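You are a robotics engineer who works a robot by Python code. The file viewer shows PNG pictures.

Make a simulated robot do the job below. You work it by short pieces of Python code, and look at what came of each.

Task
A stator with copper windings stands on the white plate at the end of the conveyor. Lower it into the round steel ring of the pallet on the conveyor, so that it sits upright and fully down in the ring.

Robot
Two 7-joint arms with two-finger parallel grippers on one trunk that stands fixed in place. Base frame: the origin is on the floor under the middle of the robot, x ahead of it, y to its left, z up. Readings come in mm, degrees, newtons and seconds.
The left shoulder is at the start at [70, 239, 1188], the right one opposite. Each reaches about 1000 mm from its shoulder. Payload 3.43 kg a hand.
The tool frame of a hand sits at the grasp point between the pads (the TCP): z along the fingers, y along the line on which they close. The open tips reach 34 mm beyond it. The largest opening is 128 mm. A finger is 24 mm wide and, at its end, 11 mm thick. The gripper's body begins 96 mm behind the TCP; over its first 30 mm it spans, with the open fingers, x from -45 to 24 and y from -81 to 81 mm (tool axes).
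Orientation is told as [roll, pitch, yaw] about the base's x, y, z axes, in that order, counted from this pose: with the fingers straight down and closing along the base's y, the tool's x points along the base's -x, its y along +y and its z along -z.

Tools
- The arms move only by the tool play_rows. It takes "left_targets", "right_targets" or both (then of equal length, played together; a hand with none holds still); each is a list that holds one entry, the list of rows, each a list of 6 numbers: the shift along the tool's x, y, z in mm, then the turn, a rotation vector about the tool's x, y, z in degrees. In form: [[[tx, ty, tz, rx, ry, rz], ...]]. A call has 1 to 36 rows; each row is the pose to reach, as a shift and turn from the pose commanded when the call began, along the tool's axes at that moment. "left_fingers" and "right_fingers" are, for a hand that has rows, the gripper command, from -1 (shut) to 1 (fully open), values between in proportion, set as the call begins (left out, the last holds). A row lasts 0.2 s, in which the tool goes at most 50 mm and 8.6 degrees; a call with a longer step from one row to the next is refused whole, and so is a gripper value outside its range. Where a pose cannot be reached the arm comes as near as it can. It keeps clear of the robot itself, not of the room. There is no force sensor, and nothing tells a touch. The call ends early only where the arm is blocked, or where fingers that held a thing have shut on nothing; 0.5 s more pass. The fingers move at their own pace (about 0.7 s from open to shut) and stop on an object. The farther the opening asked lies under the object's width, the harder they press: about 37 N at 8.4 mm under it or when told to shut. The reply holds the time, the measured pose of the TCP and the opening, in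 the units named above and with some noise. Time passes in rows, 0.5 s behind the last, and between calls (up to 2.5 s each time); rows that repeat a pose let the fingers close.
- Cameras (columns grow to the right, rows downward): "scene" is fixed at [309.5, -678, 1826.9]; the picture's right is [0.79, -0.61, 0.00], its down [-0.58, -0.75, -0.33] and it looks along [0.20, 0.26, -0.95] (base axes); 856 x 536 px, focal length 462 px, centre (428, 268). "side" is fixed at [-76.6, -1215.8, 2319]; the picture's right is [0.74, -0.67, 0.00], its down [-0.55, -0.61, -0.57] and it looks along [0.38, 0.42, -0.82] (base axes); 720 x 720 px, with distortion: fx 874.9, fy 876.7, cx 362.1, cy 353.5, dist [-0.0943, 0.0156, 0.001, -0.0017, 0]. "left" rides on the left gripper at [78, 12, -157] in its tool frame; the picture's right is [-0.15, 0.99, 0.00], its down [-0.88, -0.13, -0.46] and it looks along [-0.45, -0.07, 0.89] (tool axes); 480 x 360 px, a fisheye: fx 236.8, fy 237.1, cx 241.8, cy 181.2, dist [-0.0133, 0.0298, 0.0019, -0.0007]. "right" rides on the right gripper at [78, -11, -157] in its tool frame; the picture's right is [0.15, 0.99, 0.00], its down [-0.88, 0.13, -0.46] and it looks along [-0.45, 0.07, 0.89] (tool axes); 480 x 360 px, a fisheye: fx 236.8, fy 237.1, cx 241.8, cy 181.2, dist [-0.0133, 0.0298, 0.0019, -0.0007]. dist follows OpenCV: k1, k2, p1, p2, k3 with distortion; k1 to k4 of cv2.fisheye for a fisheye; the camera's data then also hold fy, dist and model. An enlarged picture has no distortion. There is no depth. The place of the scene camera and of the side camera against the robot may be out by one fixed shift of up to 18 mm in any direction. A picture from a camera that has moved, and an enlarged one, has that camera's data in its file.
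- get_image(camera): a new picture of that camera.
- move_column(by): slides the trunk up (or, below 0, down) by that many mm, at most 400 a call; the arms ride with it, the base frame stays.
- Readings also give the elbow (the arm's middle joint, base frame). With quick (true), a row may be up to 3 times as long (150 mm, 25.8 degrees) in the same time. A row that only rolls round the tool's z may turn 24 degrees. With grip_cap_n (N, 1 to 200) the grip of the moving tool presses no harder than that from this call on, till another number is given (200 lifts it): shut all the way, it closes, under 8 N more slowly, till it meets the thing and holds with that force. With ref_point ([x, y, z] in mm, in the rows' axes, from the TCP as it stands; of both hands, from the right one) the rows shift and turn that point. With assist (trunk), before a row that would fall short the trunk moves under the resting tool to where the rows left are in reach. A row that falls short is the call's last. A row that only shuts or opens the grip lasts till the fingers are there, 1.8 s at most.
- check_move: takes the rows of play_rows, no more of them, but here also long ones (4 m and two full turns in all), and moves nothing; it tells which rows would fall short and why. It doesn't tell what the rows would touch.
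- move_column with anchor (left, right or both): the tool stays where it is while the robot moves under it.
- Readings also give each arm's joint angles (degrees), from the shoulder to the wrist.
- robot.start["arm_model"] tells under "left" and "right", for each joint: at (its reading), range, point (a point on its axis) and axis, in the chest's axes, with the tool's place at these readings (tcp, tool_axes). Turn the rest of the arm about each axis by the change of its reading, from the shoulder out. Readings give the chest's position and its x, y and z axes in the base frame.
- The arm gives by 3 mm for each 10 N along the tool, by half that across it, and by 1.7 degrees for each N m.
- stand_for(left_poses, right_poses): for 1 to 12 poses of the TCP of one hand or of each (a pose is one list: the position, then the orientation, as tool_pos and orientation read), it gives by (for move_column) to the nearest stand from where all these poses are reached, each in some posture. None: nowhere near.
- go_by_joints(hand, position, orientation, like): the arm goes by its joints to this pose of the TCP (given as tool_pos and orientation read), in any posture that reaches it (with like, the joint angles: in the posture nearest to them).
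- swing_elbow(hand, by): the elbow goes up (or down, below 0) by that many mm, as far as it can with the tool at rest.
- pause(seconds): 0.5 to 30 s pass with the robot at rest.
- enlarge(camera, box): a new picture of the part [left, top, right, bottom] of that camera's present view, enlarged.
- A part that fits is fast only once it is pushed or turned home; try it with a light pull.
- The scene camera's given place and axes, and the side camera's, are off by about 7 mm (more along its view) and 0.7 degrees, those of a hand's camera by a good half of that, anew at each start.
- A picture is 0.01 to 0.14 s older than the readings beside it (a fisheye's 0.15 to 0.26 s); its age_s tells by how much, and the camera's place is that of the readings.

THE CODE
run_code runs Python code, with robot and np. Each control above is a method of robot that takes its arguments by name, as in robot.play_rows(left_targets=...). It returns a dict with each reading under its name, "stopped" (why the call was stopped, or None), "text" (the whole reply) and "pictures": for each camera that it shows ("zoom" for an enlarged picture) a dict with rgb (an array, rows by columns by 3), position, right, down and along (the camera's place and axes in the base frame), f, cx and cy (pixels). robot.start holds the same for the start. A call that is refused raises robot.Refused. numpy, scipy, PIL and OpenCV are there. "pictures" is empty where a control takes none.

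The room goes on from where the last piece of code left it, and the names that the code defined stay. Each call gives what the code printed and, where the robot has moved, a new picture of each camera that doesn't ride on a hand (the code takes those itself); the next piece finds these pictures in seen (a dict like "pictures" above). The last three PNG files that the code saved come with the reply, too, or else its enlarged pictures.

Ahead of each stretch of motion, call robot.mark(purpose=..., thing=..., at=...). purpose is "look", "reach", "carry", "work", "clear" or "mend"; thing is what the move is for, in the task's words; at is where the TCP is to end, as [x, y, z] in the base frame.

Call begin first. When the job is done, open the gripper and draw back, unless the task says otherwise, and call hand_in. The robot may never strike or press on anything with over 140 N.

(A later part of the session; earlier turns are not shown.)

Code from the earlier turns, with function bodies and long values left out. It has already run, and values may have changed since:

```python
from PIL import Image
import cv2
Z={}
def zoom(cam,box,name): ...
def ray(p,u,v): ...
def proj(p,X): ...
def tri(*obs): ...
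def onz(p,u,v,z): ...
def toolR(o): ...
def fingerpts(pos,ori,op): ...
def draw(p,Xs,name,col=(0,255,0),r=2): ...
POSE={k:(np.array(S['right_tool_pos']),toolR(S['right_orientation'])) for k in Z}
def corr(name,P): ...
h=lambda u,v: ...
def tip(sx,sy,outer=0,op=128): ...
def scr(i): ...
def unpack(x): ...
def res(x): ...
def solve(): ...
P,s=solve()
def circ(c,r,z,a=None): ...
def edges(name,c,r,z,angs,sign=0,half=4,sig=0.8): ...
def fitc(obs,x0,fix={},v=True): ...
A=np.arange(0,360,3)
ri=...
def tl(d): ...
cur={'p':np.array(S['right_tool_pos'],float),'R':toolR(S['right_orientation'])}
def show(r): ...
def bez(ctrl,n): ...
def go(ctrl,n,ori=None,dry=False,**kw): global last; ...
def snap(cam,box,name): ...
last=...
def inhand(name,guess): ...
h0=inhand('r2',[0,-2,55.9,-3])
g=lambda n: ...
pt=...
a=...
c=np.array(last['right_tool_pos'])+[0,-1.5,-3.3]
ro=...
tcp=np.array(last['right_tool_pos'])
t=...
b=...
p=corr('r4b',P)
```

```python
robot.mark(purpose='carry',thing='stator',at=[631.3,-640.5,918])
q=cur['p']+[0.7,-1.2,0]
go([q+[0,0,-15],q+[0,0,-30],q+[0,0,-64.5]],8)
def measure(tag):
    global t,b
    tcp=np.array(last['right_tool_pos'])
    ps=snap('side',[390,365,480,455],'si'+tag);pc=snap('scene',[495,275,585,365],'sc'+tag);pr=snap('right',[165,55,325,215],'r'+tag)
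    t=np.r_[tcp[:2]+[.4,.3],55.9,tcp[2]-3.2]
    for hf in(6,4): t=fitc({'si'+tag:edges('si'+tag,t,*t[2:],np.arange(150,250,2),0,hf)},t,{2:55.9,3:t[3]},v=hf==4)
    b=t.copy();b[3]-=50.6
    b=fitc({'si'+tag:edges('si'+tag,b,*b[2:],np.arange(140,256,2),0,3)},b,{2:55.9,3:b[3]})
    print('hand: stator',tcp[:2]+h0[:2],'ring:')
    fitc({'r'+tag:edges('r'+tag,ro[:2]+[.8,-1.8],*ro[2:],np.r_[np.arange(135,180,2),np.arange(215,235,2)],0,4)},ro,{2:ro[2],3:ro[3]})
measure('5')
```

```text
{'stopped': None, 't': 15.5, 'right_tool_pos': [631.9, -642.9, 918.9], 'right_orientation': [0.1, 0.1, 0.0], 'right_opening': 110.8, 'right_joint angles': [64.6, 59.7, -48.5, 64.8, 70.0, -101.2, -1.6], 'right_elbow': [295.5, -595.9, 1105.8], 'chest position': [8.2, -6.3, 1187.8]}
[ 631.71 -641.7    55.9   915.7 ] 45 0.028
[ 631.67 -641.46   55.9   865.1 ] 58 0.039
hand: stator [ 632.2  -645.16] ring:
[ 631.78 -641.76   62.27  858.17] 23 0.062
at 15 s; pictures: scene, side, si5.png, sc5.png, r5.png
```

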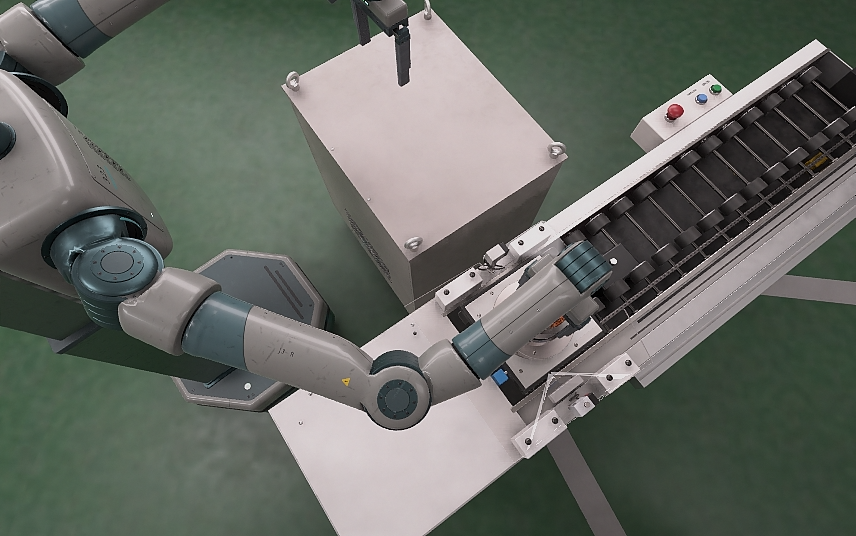

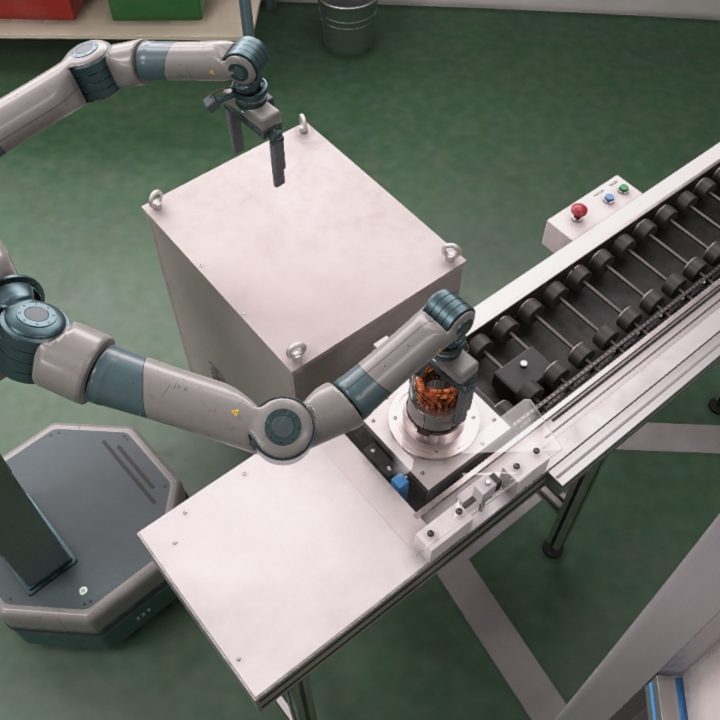

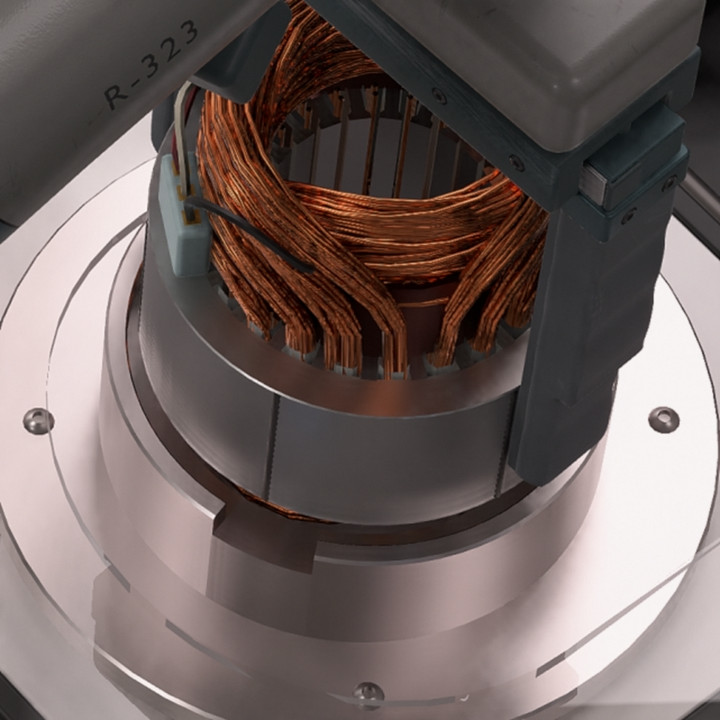

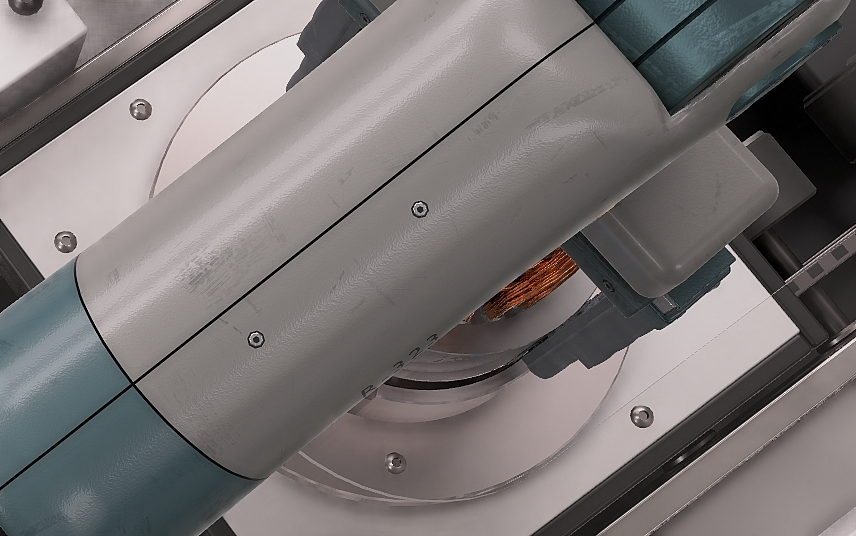

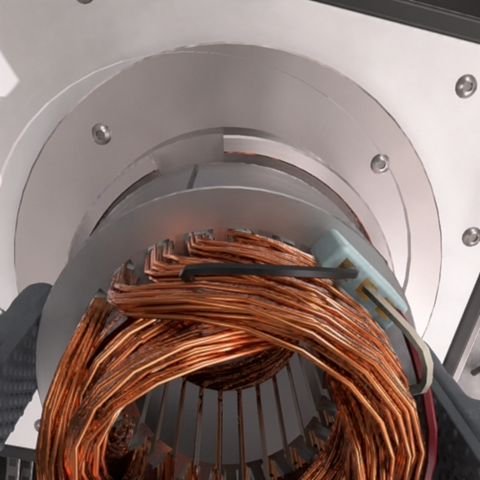

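```python
e1=edges('si5',b,*b[2:],np.arange(140,256,2),0,3);e2=edges('sc5',b,*b[2:],np.arange(212,256,1),-1,5)
bb=fitc({'si5':e1,'sc5':e2},b,{2:55.9})
fitc({'sc5':e2},b,{0:b[0],2:55.9,3:b[3]})
fitc({'sc5':edges('sc5',t,*t[2:],np.arange(222,258,1),0,5)},t,{0:t[0],2:55.9,3:t[3]})
fitc({'si5':edges('si5',ri,*ri[2:],np.r_[np.arange(120,180,2),np.arange(215,256,2)],1,4),'sc5':edges('sc5',ri,*ri[2:],np.arange(215,256,1),1,4)},ri,{2:ri[2],3:ri[3]})
p=corr('r5',P)
for k,uv in{'H':(100.5,133),'D':(380,163.5),'A':(472,236.5),'A2':(466,86)}.items(): print(k,onz(p,*uv,P['W'][k][2])-P['W'][k])
th=fitc({'r5':edges('r5',[632.2,-644.6],55.9,915.5,np.arange(115,255,2),0,4)},t,{2:55.9,3:915.5})
bh=fitc({'r5':edges('r5',[632.2,-644.2],55.9,865,np.arange(145,235,2),0,3)},t,{2:55.9,3:865})
draw(p,np.r_[circ(th,*th[2:]),circ(bh,*bh[2:])],'r5',r=1)
draw(corr('sc5',P),np.r_[circ(t,*t[2:]),circ(b,*b[2:])],'sc5',r=1)
```

```text
[ 631.84 -641.34   55.9   864.73] 99 0.052
[ 631.67 -641.31   55.9   865.1 ] 41 0.135
[ 631.71 -641.03   55.9   915.7 ] 35 0.179
[ 631.62 -640.4    58.11  857.76] 91 0.039
H [ 0.13 -0.07  0.  ]
D [ 0.78 -0.99  0.  ]
A [ 0.81 -1.07  0.  ]
A2 [ 1.09 -1.08  0.  ]
[ 632.62 -643.92   55.9   915.5 ] 38 0.303
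[ 632.44 -642.14   55.9   865.  ] 34 0.113
at 15 s; pictures: r5.png, sc5.png
```

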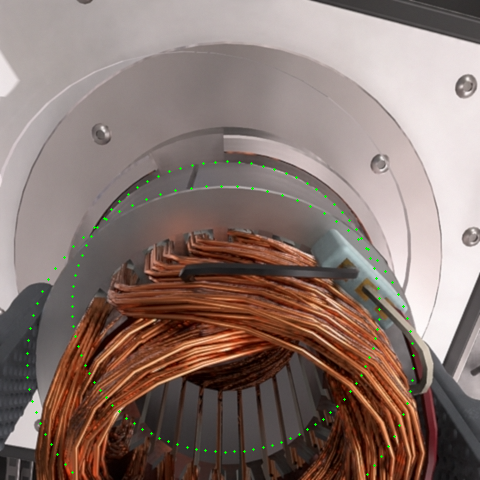

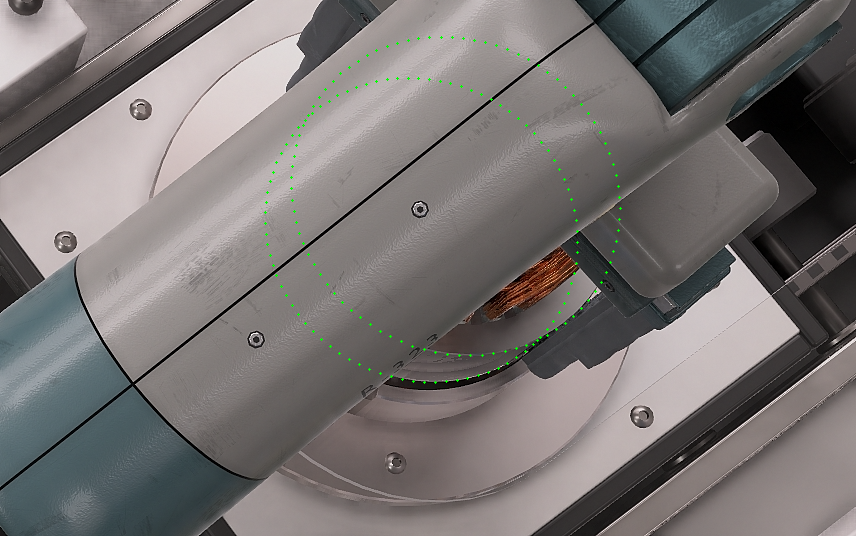

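```python
p=snap('right',[150,80,350,280],'r5b')
q,ok,e=cv2.calcOpticalFlowPyrLK(g('r4b'),g('r5b'),pt,None,winSize=(21,21),maxLevel=1);print((q-pt).T)
for n in('r5','r5b','r4z','r2'):print(n,{a:b_ for a,b_ in Z[n].items() if a!='rgb'})
a=np.hstack([Z[n]['rgb'] for n in('r2','r4b','r5b')]);Image.fromarray(a).save('cmp.png')
draw(p,np.r_[circ(th,*th[2:]),circ(bh,*bh[2:])],'r5b',r=1)
```

```text
[[  0.31   0.85  31.52   3.89  17.26   0.06   0.44   0.23   7.47  -0.08   0.01  -0.06  -0.09  -0.1    0.13  -0.24]
 [ -0.    -0.37  41.09   3.99 -38.96  -0.28  40.3  -22.32 -34.6   -0.05   0.03   0.05  -0.06   0.06   0.09  -0.01]]
r5 {'position': array([ 555.3, -652.4, 1074.3]), 'right': array([-0.15,  0.99,  0.  ]), 'down': array([0.88, 0.13, 0.45]), 'along': array([ 0.45,  0.07, -0.89]), 'f': 613.4, 'cx': 229.3, 'cy': 383.6, 'age_s': 0.177}
r5b {'position': array([ 555.3, -652.4, 1074.3]), 'right': array([-0.15,  0.99,  0.  ]), 'down': array([0.88, 0.13, 0.45]), 'along': array([ 0.45,  0.07, -0.89]), 'f': 493.3, 'cx': 217.6, 'cy': 243.1, 'age_s': 0.177}
r4z {'position': array([ 553.7, -650.4, 1138.9]), 'right': array([-0.15,  0.99,  0.  ]), 'down': array([0.88, 0.13, 0.46]), 'along': array([ 0.45,  0.07, -0.89]), 'f': 795.6, 'cx': 227.3, 'cy': 376.8, 'age_s': 0.194}
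r2 {'position': array([ 205. , -722.3, 1034.5]), 'right': array([-0.15,  0.99, -0.  ]), 'down': array([0.88, 0.13, 0.45]), 'along': array([ 0.45,  0.07, -0.89]), 'f': 493.3, 'cx': 217.6, 'cy': 243.1, 'age_s': 0.173}
at 15 s; pictures: cmp.png, r5b.png
```

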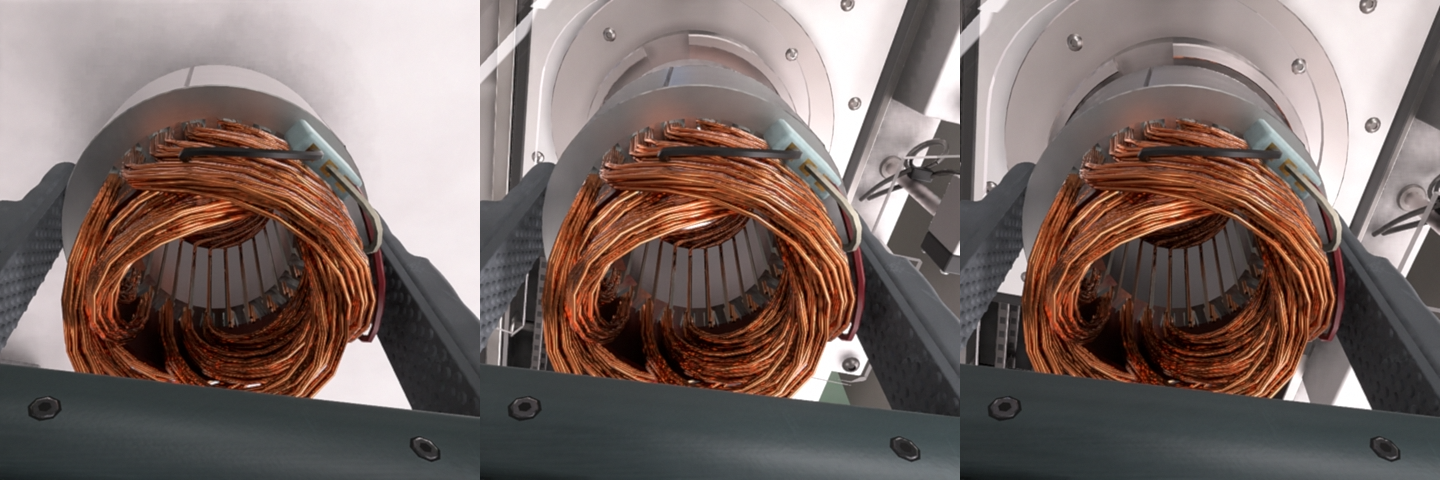

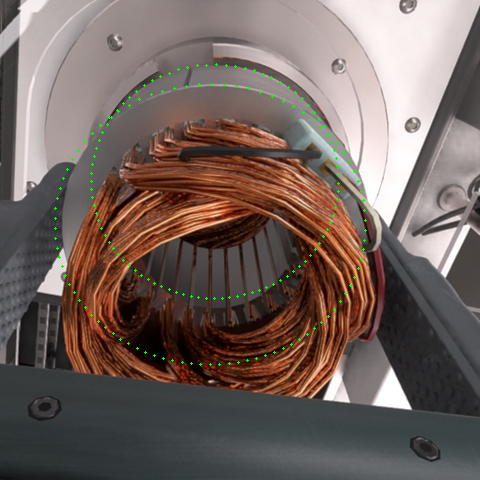

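```python
measure('6')
d=np.array([631.5,-640.4])-b[:2];print('correction',d)
assert np.linalg.norm(d)<2.5
robot.mark(purpose='carry',thing='stator',at=[631.5,-640.6,903.5])
q=cur['p']+[d[0],d[1],0]
go([q+[0,0,-1],q+[0,0,-3],q+[0,0,-6],q+[0,0,-19.5]],7)
measure('7')
draw(corr('si7',P),np.r_[circ(ri,55.9,849.8,np.arange(150,260,4)),circ(ri,55.9,900.4,np.arange(130,260,4))],'si7',r=1)
```

```text
[ 631.7 -641.7   55.9  915.7] 46 0.027
[ 631.66 -641.46   55.9   865.1 ] 58 0.042
hand: stator [ 632.2  -645.16] ring:
[ 631.77 -641.8    62.27  858.17] 23 0.062
correction [-0.16  1.06]
{'stopped': None, 't': 17.1, 'right_tool_pos': [632.0, -641.6, 908.1], 'right_orientation': [1.6, -0.9, -0.1], 'right_opening': 110.8, 'right_joint angles': [63.2, 59.6, -47.6, 63.6, 71.0, -99.3, -2.5], 'right_elbow': [290.0, -598.0, 1100.6], 'chest position': [5.3, -4.1, 1188.5]}
[ 631.44 -641.64   55.9   904.9 ] 46 0.089
[ 631.21 -640.15   55.9   854.3 ] 19 0.128
hand: stator [ 632.3  -643.86] ring:
[ 631.48 -641.1    62.27  858.17] 16 0.034
at 17 s; pictures: scene, side, sc7.png, r7.png, si7.png
```

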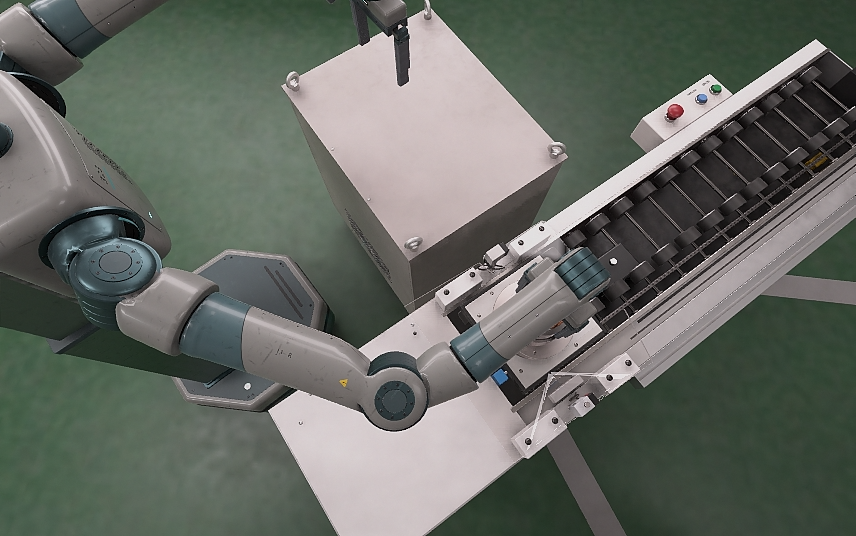

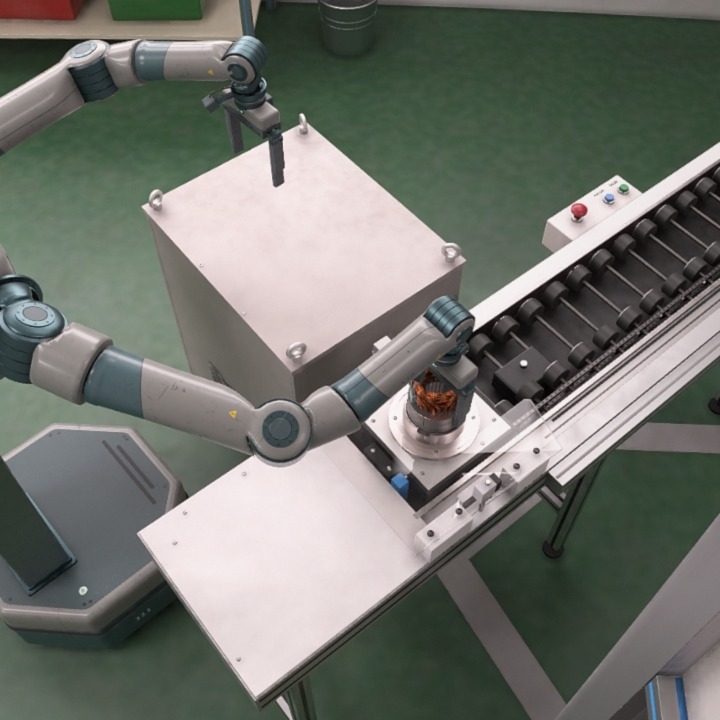

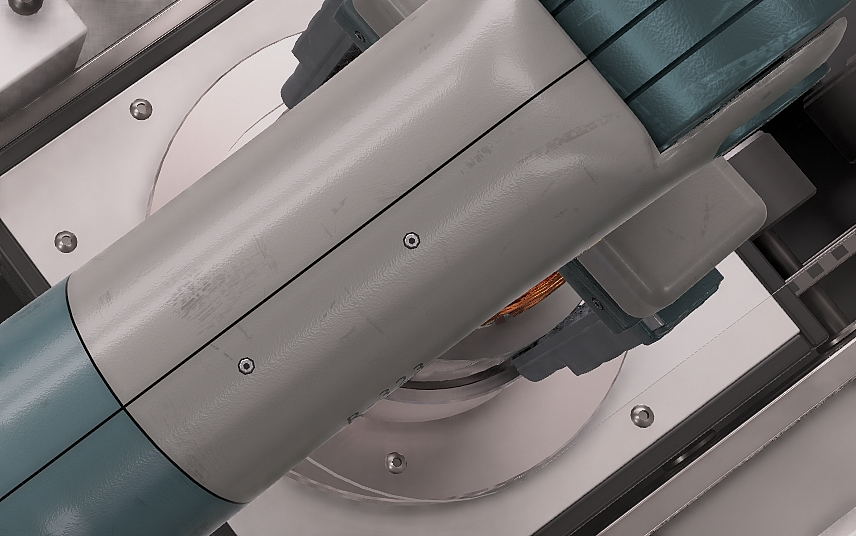

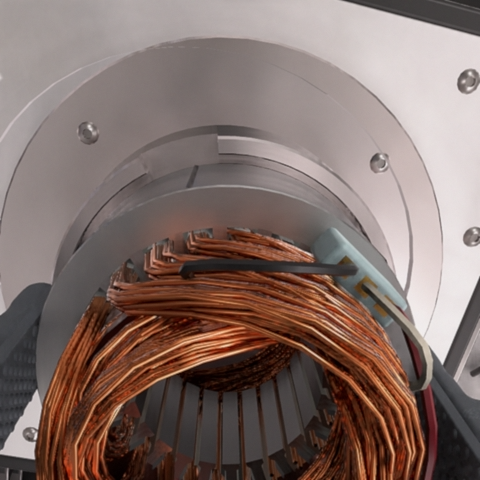

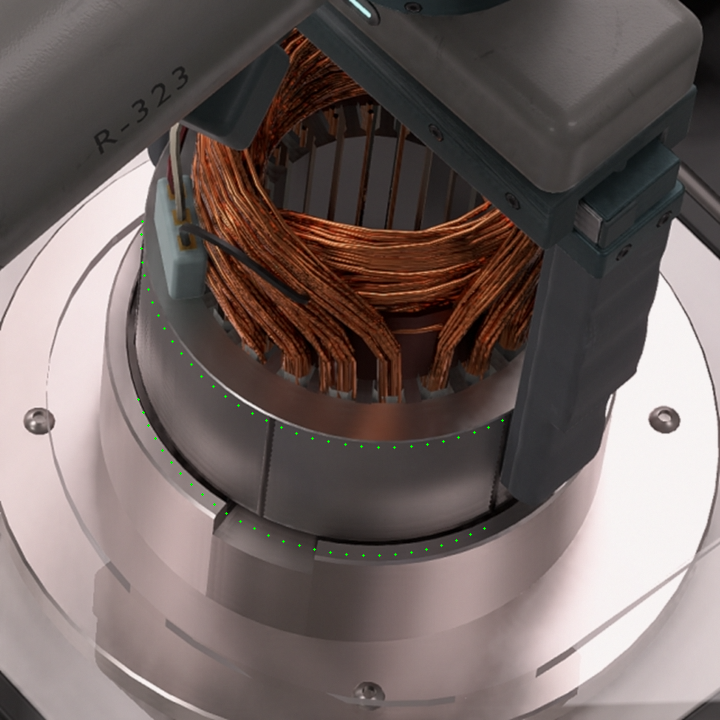

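```python
p=snap('side',[395,395,455,455],'si8')
p=snap('right',[195,85,295,155],'r8');print(Z['r8']['position'],Z['r7']['position'],Z['r5']['position'],Z['r6']['position'])
p=snap('scene',[280,310,430,440],'sc_pl')
# bore depth
for nm,o in {'line':{'si_ring':[(362,222)],'sc_ring2':[(410,143)]},'floor':{'si_ring':[(362,237)],'sc_ring2':[(410,151)]}}.items():
    print(nm);fitc(o,[0,0,50,815],{0:631.5,1:-640.4,2:50})
print(np.linalg.norm(Z['r8']['position']-POSE['r8'][0]), POSE['r8'][1].T@(Z['r8']['position']-POSE['r8'][0]),POSE['r5'][1].T@(Z['r5']['position']-POSE['r5'][0]),POSE['r4z'][1].T@(Z['r4z']['position']-POSE['r4z'][0]))
```

```text
[ 551.4 -656.1 1063.9] [ 551.4 -656.1 1063.9] [ 555.3 -652.4 1074.3] [ 555.3 -652.4 1074.3]
line
[ 631.5  -640.4    50.    819.54] 2 0.058
floor
[ 631.5  -640.4    50.    810.77] 2 0.407
176.0120734495223 [  78.12  -10.25 -157.39] [  76.87   -9.23 -155.28] [  77.09  -10.69 -156.28]
at 17 s; pictures: si8.png, r8.png, sc_pl.png
```

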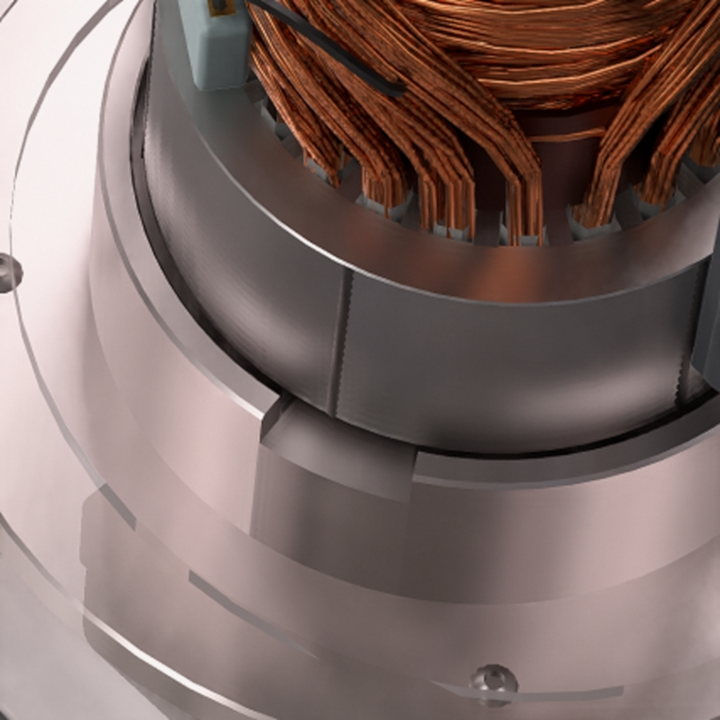

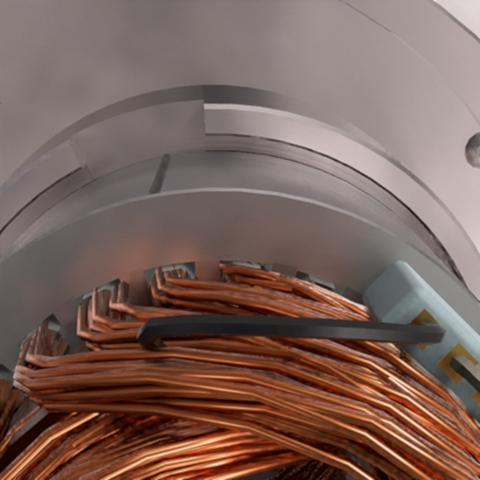

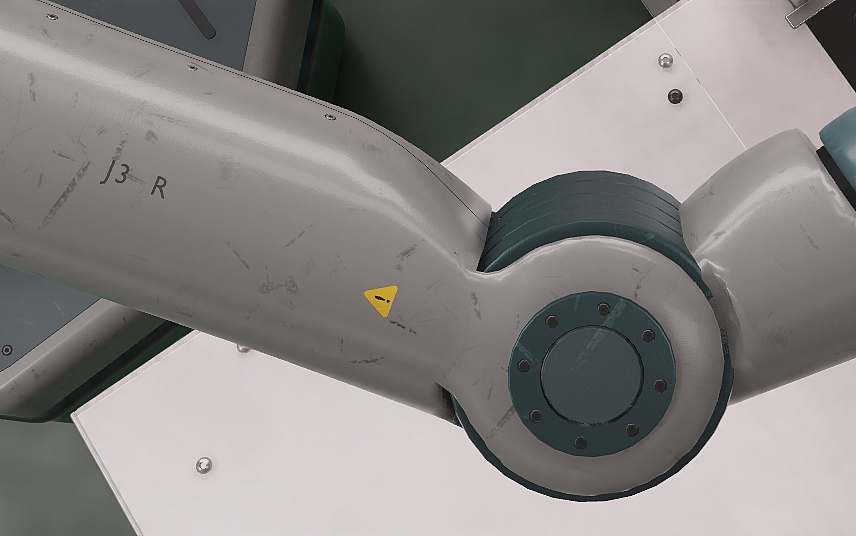

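```python
print('plate',tri((corr('sc_pl',P),675,96),(corr('si_area',P),52,370),(corr('r0b',P),88,80)),tri((corr('sc_pl',P),666,61),(corr('si_area',P),45,349),(corr('r0b',P),117,100)))
def polar(name,z,c=(631.5,-640.4),r0=48,r1=68,a0=110,a1=290,p=None):
    p=p or corr(name,P)
    aa,rr=np.meshgrid(np.radians(np.arange(a0,a1,1/6)),np.arange(r0,r1,1/14))
    X=np.stack([c[0]+rr*np.cos(aa),c[1]+rr*np.sin(aa),np.full(aa.shape,z)],-1).reshape(-1,3)
    uv=proj(p,X).reshape(*aa.shape,2).astype(np.float32)
    im=cv2.remap(p['rgb'],uv[...,0],uv[...,1],cv2.INTER_CUBIC)
    for r_ in range(r0,r1,2): cv2.putText(im,str(r_),(0,(r_-r0)*14+4),0,.35,(0,255,0));im[(r_-r0)*14,20::12]=(0,255,0)
    for a_ in range(a0+10,a1,20): cv2.putText(im,str(a_),((a_-a0)*6-10,12),0,.35,(255,255,0))
    return im
p=snap('right',[180,70,310,170],'r9')
Image.fromarray(np.vstack([polar('r9',857.8,c=(631.9,-641)),polar('si7',857.8),polar('sc7',857.8)])).save('pol.png')
Image.fromarray(np.vstack([polar('sc_ring2',857.8,a0=-40,a1=140),polar('si_ring',857.8,a0=-40,a1=140),polar('r5',857.8,c=(631.9,-641.4))])).save('pol2.png')
```

```text
plate (array([ 404.6, -498.6,  791.9]), [0.2, 0.2, 0.3]) (array([ 412.7, -479.9,  793.3]), [0.3, 0.2, 0.2])
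at 17 s; pictures: r9.png, pol.png, pol2.png
```

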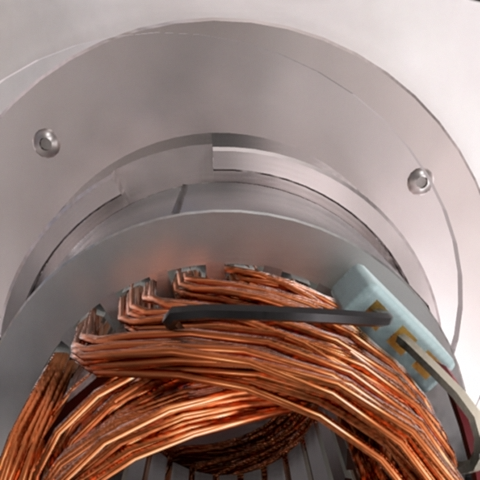

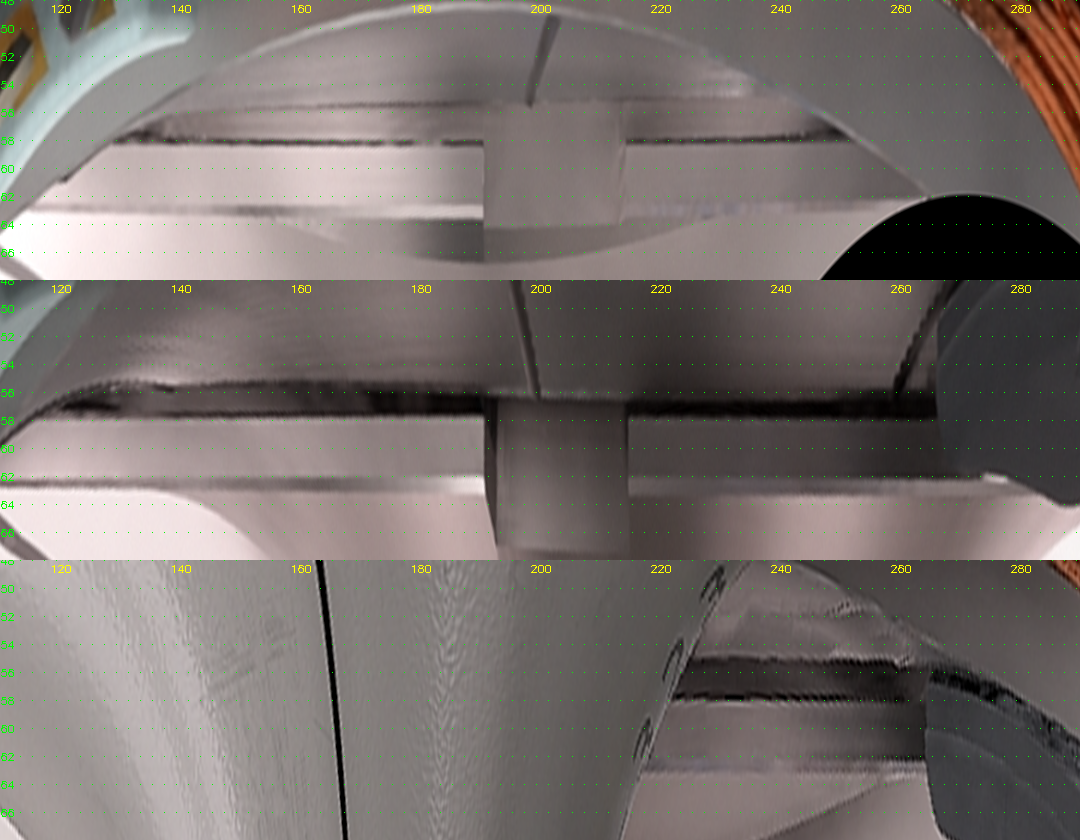

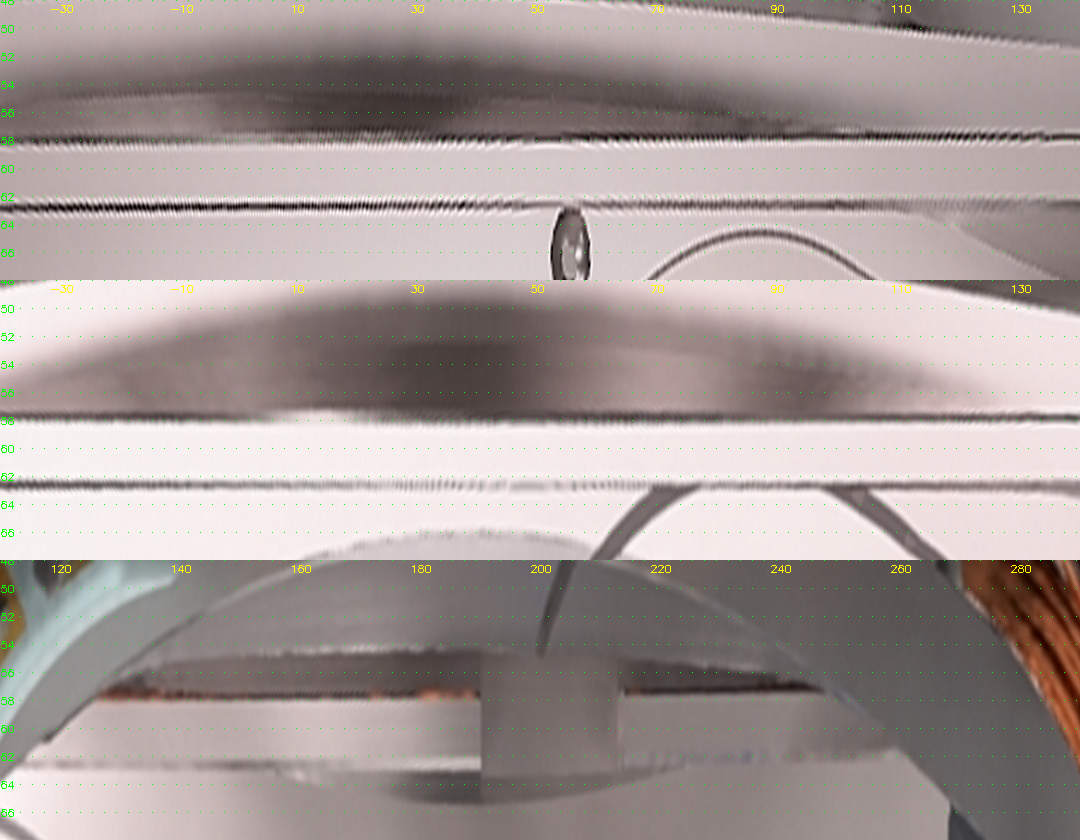

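```python
robot.mark(purpose='mend',thing='stator',at=[630.8,-642,912])
q=cur['p'].copy()
go([q+[0,0,8],q+[-1.1,-1.1,13]],4)
measure('a')
p=snap('right',[180,70,310,170],'ra2')
print(POSE['ra2'][1].T@(Z['ra2']['position']-POSE['ra2'][0]))
Image.fromarray(np.vstack([polar('ra2',857.8,c=(631.9,-641.2)),polar('sia',857.8),polar('sca',857.8)])).save('pol.png')
Image.fromarray(Z['sia']['rgb']).save('sia.png')
```

```text
{'stopped': None, 't': 18.6, 'right_tool_pos': [632.9, -642.3, 910.5], 'right_orientation': [0.1, 0.2, 0.0], 'right_opening': 111.0, 'right_joint angles': [63.7, 59.6, -48.2, 64.8, 69.8, -100.6, -1.6], 'right_elbow': [294.2, -597.1, 1100.9], 'chest position': [7.7, -6.6, 1188.3]}
[ 633.22 -643.41   55.9   907.3 ] 19 0.251
[ 633.16 -643.53   55.9   856.7 ] 22 0.367
hand: stator [ 633.2  -644.56] ring:
[ 632.   -641.71   62.27  858.17] 19 0.175
[  79.84  -10.83 -155.04]
at 19 s; pictures: scene, side, ra2.png, pol.png, sia.png
```

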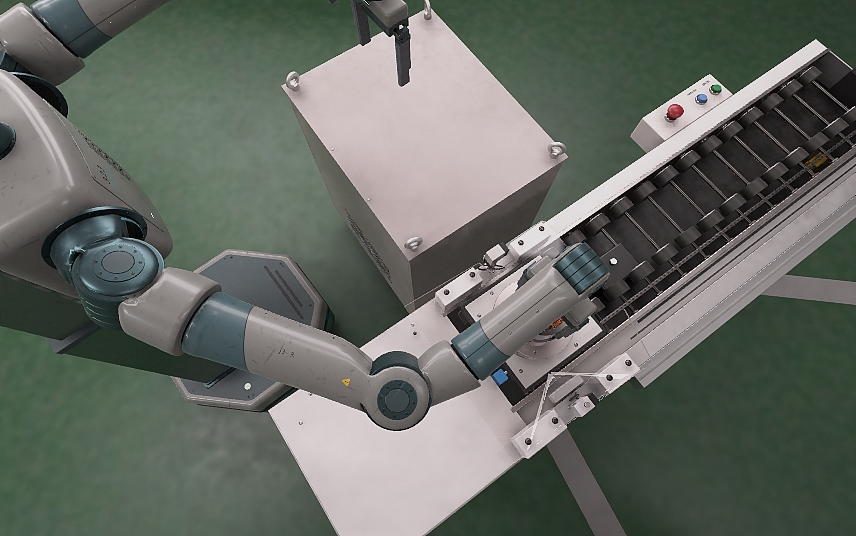

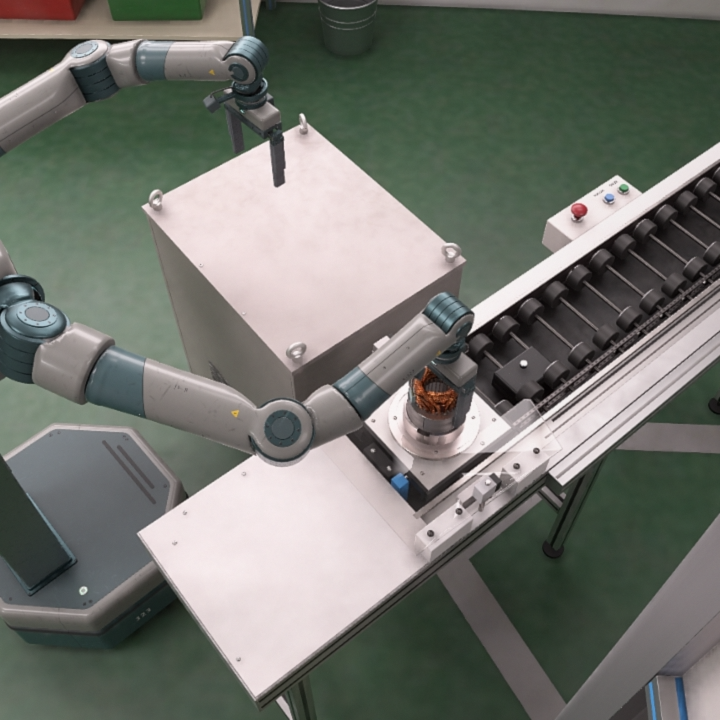

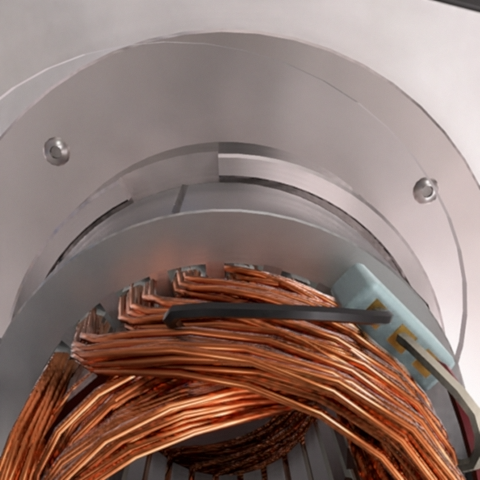

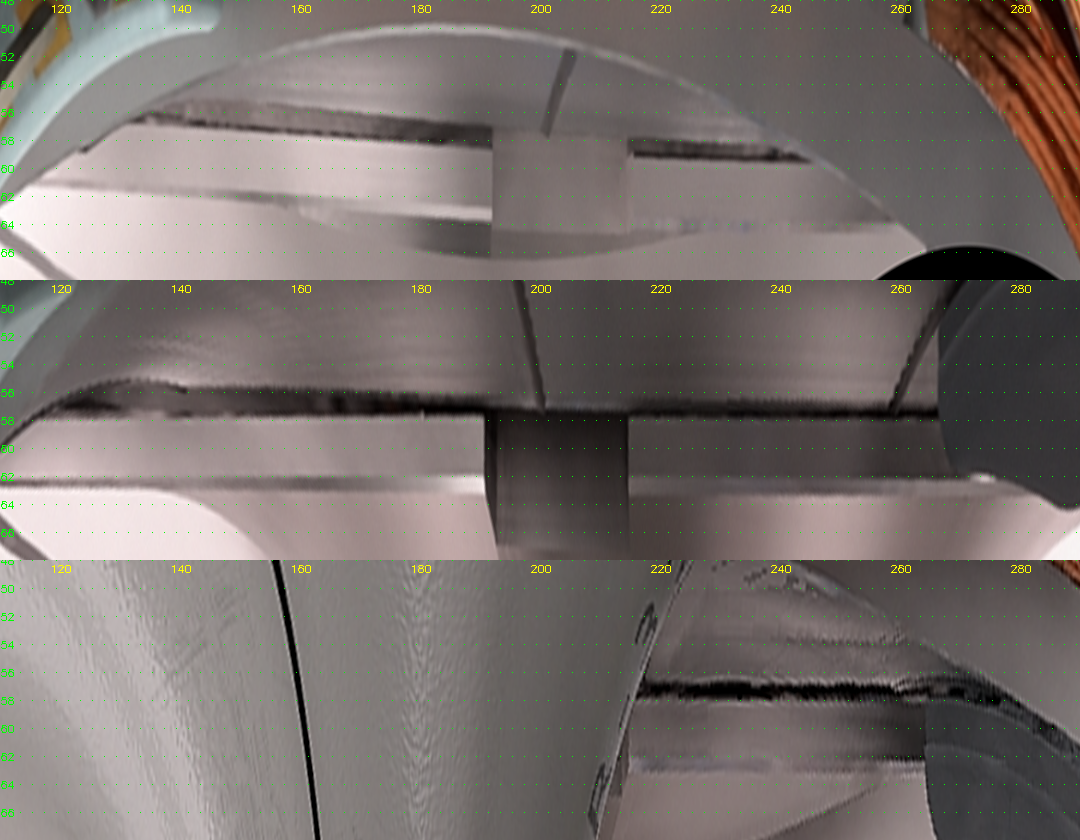

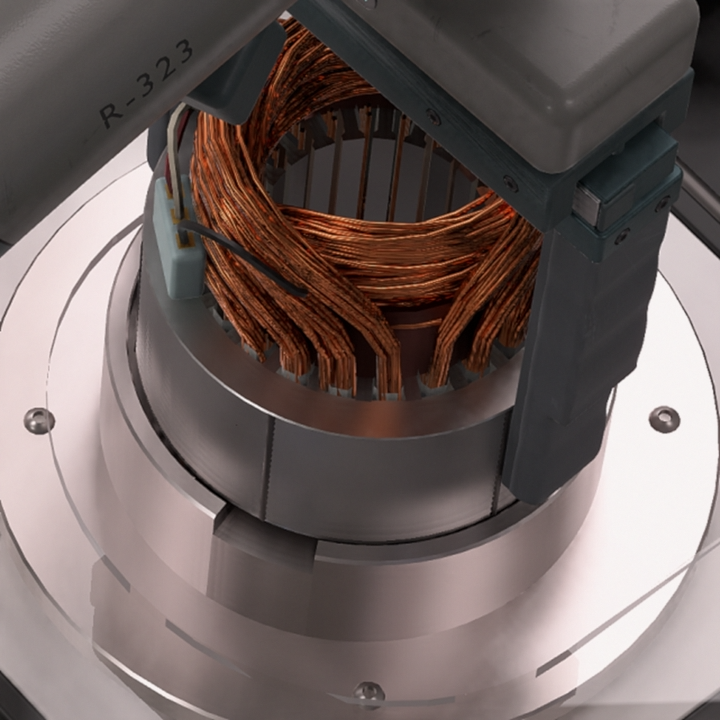

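```python
robot.mark(purpose='carry',thing='stator',at=[631.3,-641.3,903.3])
q=cur['p'].copy()
go([q+[.3,.3,-2],q+[.3,.3,-11]],6)
p=snap('side',[390,365,480,455],'sib')
draw(p,np.r_[circ(ri,55.9,849.8,np.arange(192,216,4)),circ(ri,55.9,900.4,np.arange(130,260,4))],'sib',r=1)
p=snap('right',[180,70,310,170],'rb2')
print(POSE['rb2'][1].T@(Z['rb2']['position']-POSE['rb2'][0]))
```

```text
{'stopped': None, 't': 19.9, 'right_tool_pos': [631.5, -638.6, 904.1], 'right_orientation': [0.0, 0.4, 0.2], 'right_opening': 111.0, 'right_joint angles': [63.2, 59.2, -48.3, 64.3, 69.6, -100.2, -1.8], 'right_elbow': [292.1, -597.3, 1098.5], 'chest position': [7.8, -5.6, 1187.1]}
[  77.44  -13.23 -155.76]
at 20 s; pictures: scene, side, sib.png, rb2.png
```

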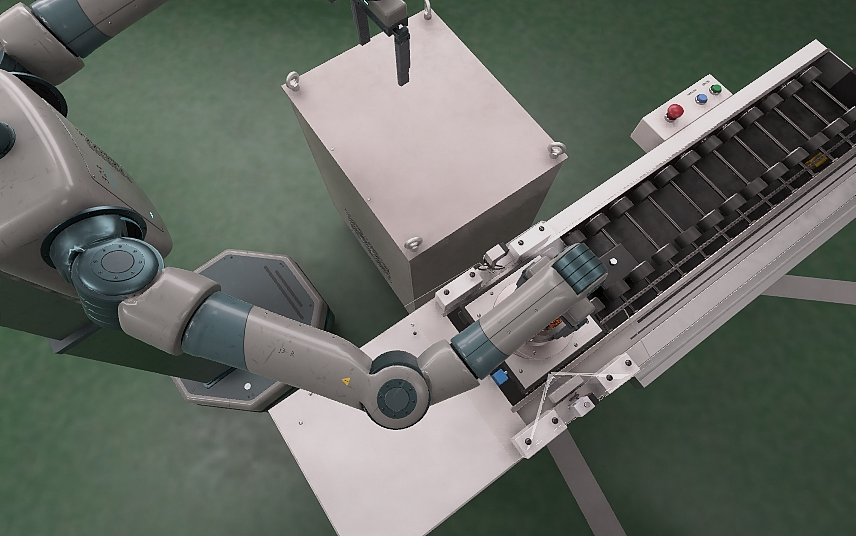

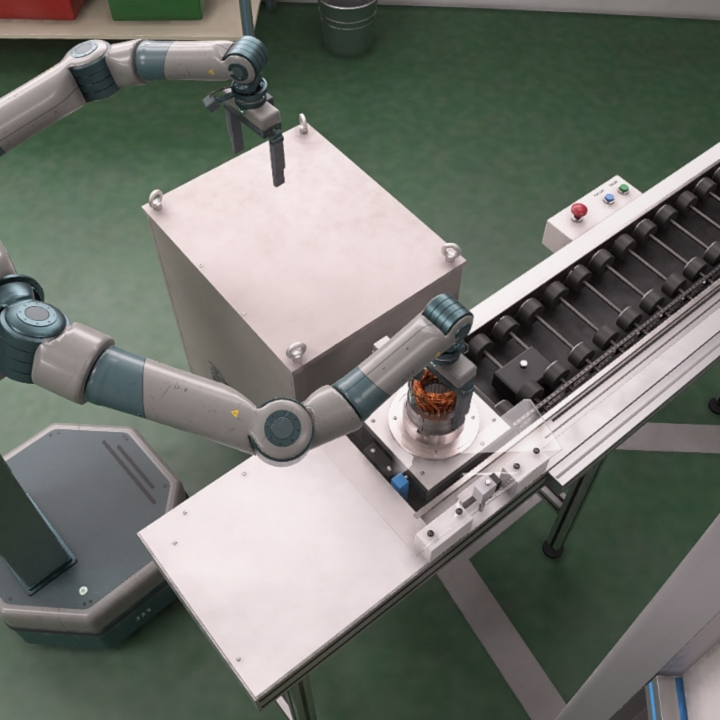

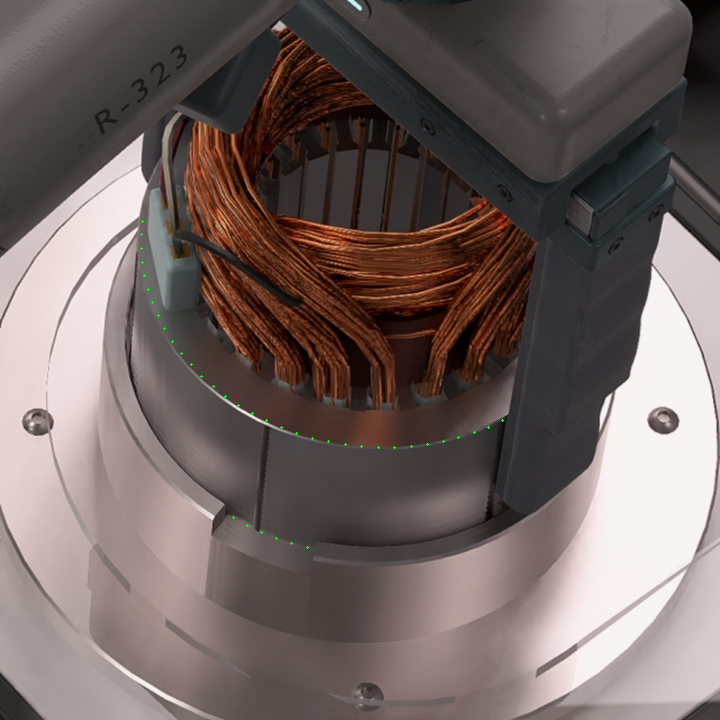

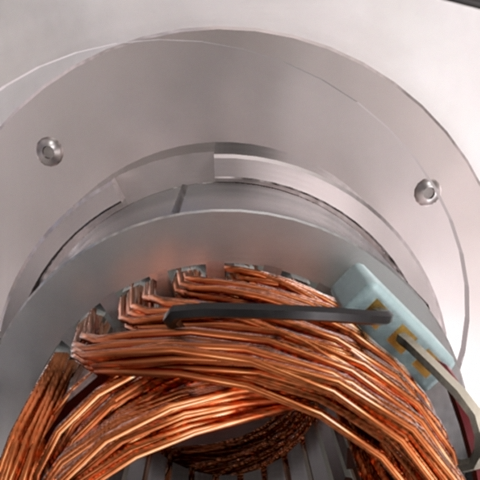

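```python
q=cur['p'].copy()
ctrl=[q+[0,0,110],q+[0,0,150],q+[-30,5,155],[480,-570,1045]]
rows=go(ctrl,12,dry=True)
ck=robot.check_move(right_targets=[rows])['text'];print(ck)
if 'every row is in reach' in ck:
    robot.mark(purpose='clear',thing='stator',at=[480,-570,1045])
    last=robot.play_rows(right_targets=[[[0]*6]],right_fingers=1);show(last)
    assert last['right_opening']>125
    go(ctrl,12)
    ps=snap('side',[390,365,480,455],'sic');pc=snap('scene',[495,270,585,360],'scc')
    t=np.r_[ri[:2],55.9,900.4]
    for hf in(5,3): t=fitc({'sic':edges('sic',t,*t[2:],np.arange(140,330,2),0,hf),'scc':edges('scc',t,*t[2:],np.arange(160,350,2),0,hf)},t,{2:55.9})
    snap('side',[402,415,442,455],'sid')
```

```text
[[ 632.24 -641.94  902.94]
 [ 632.23 -641.94  917.43]
 [ 632.09 -641.91  940.49]
 [ 631.21 -641.7   970.51]
 [ 626.91 -640.4  1005.15]
 [ 608.24 -633.42 1035.83]
 [ 575.55 -619.01 1046.26]
 [ 544.12 -603.76 1047.75]
 [ 517.4  -590.05 1047.09]
 [ 497.06 -579.25 1046.06]
 [ 484.33 -572.37 1045.28]
 [ 480.   -570.   1045.  ]]
every row is in reach
{'stopped': None, 't': 21.7, 'right_tool_pos': [633.0, -641.4, 900.2], 'right_orientation': [0.2, 0.0, 0.1], 'right_opening': 127.7, 'right_joint angles': [62.8, 58.9, -48.2, 63.2, 69.5, -99.1, -2.6], 'right_elbow': [295.8, -591.4, 1096.0], 'chest position': [5.9, -3.1, 1187.2]}
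{'stopped': None, 't': 24.4, 'right_tool_pos': [480.2, -568.8, 1045.8], 'right_orientation': [-0.3, -0.2, 0.1], 'right_opening': 127.7, 'right_joint angles': [75.2, 80.9, -57.3, 103.8, 91.6, -107.8, 22.4], 'right_elbow': [167.3, -658.1, 1182.9], 'chest position': [4.2, -3.0, 1187.1]}
[ 631.49 -639.8    55.9   899.79] 179 0.145
[ 631.5  -639.79   55.9   899.77] 178 0.129
at 24 s; pictures: scene, side, sic.png, scc.png, sid.png
```

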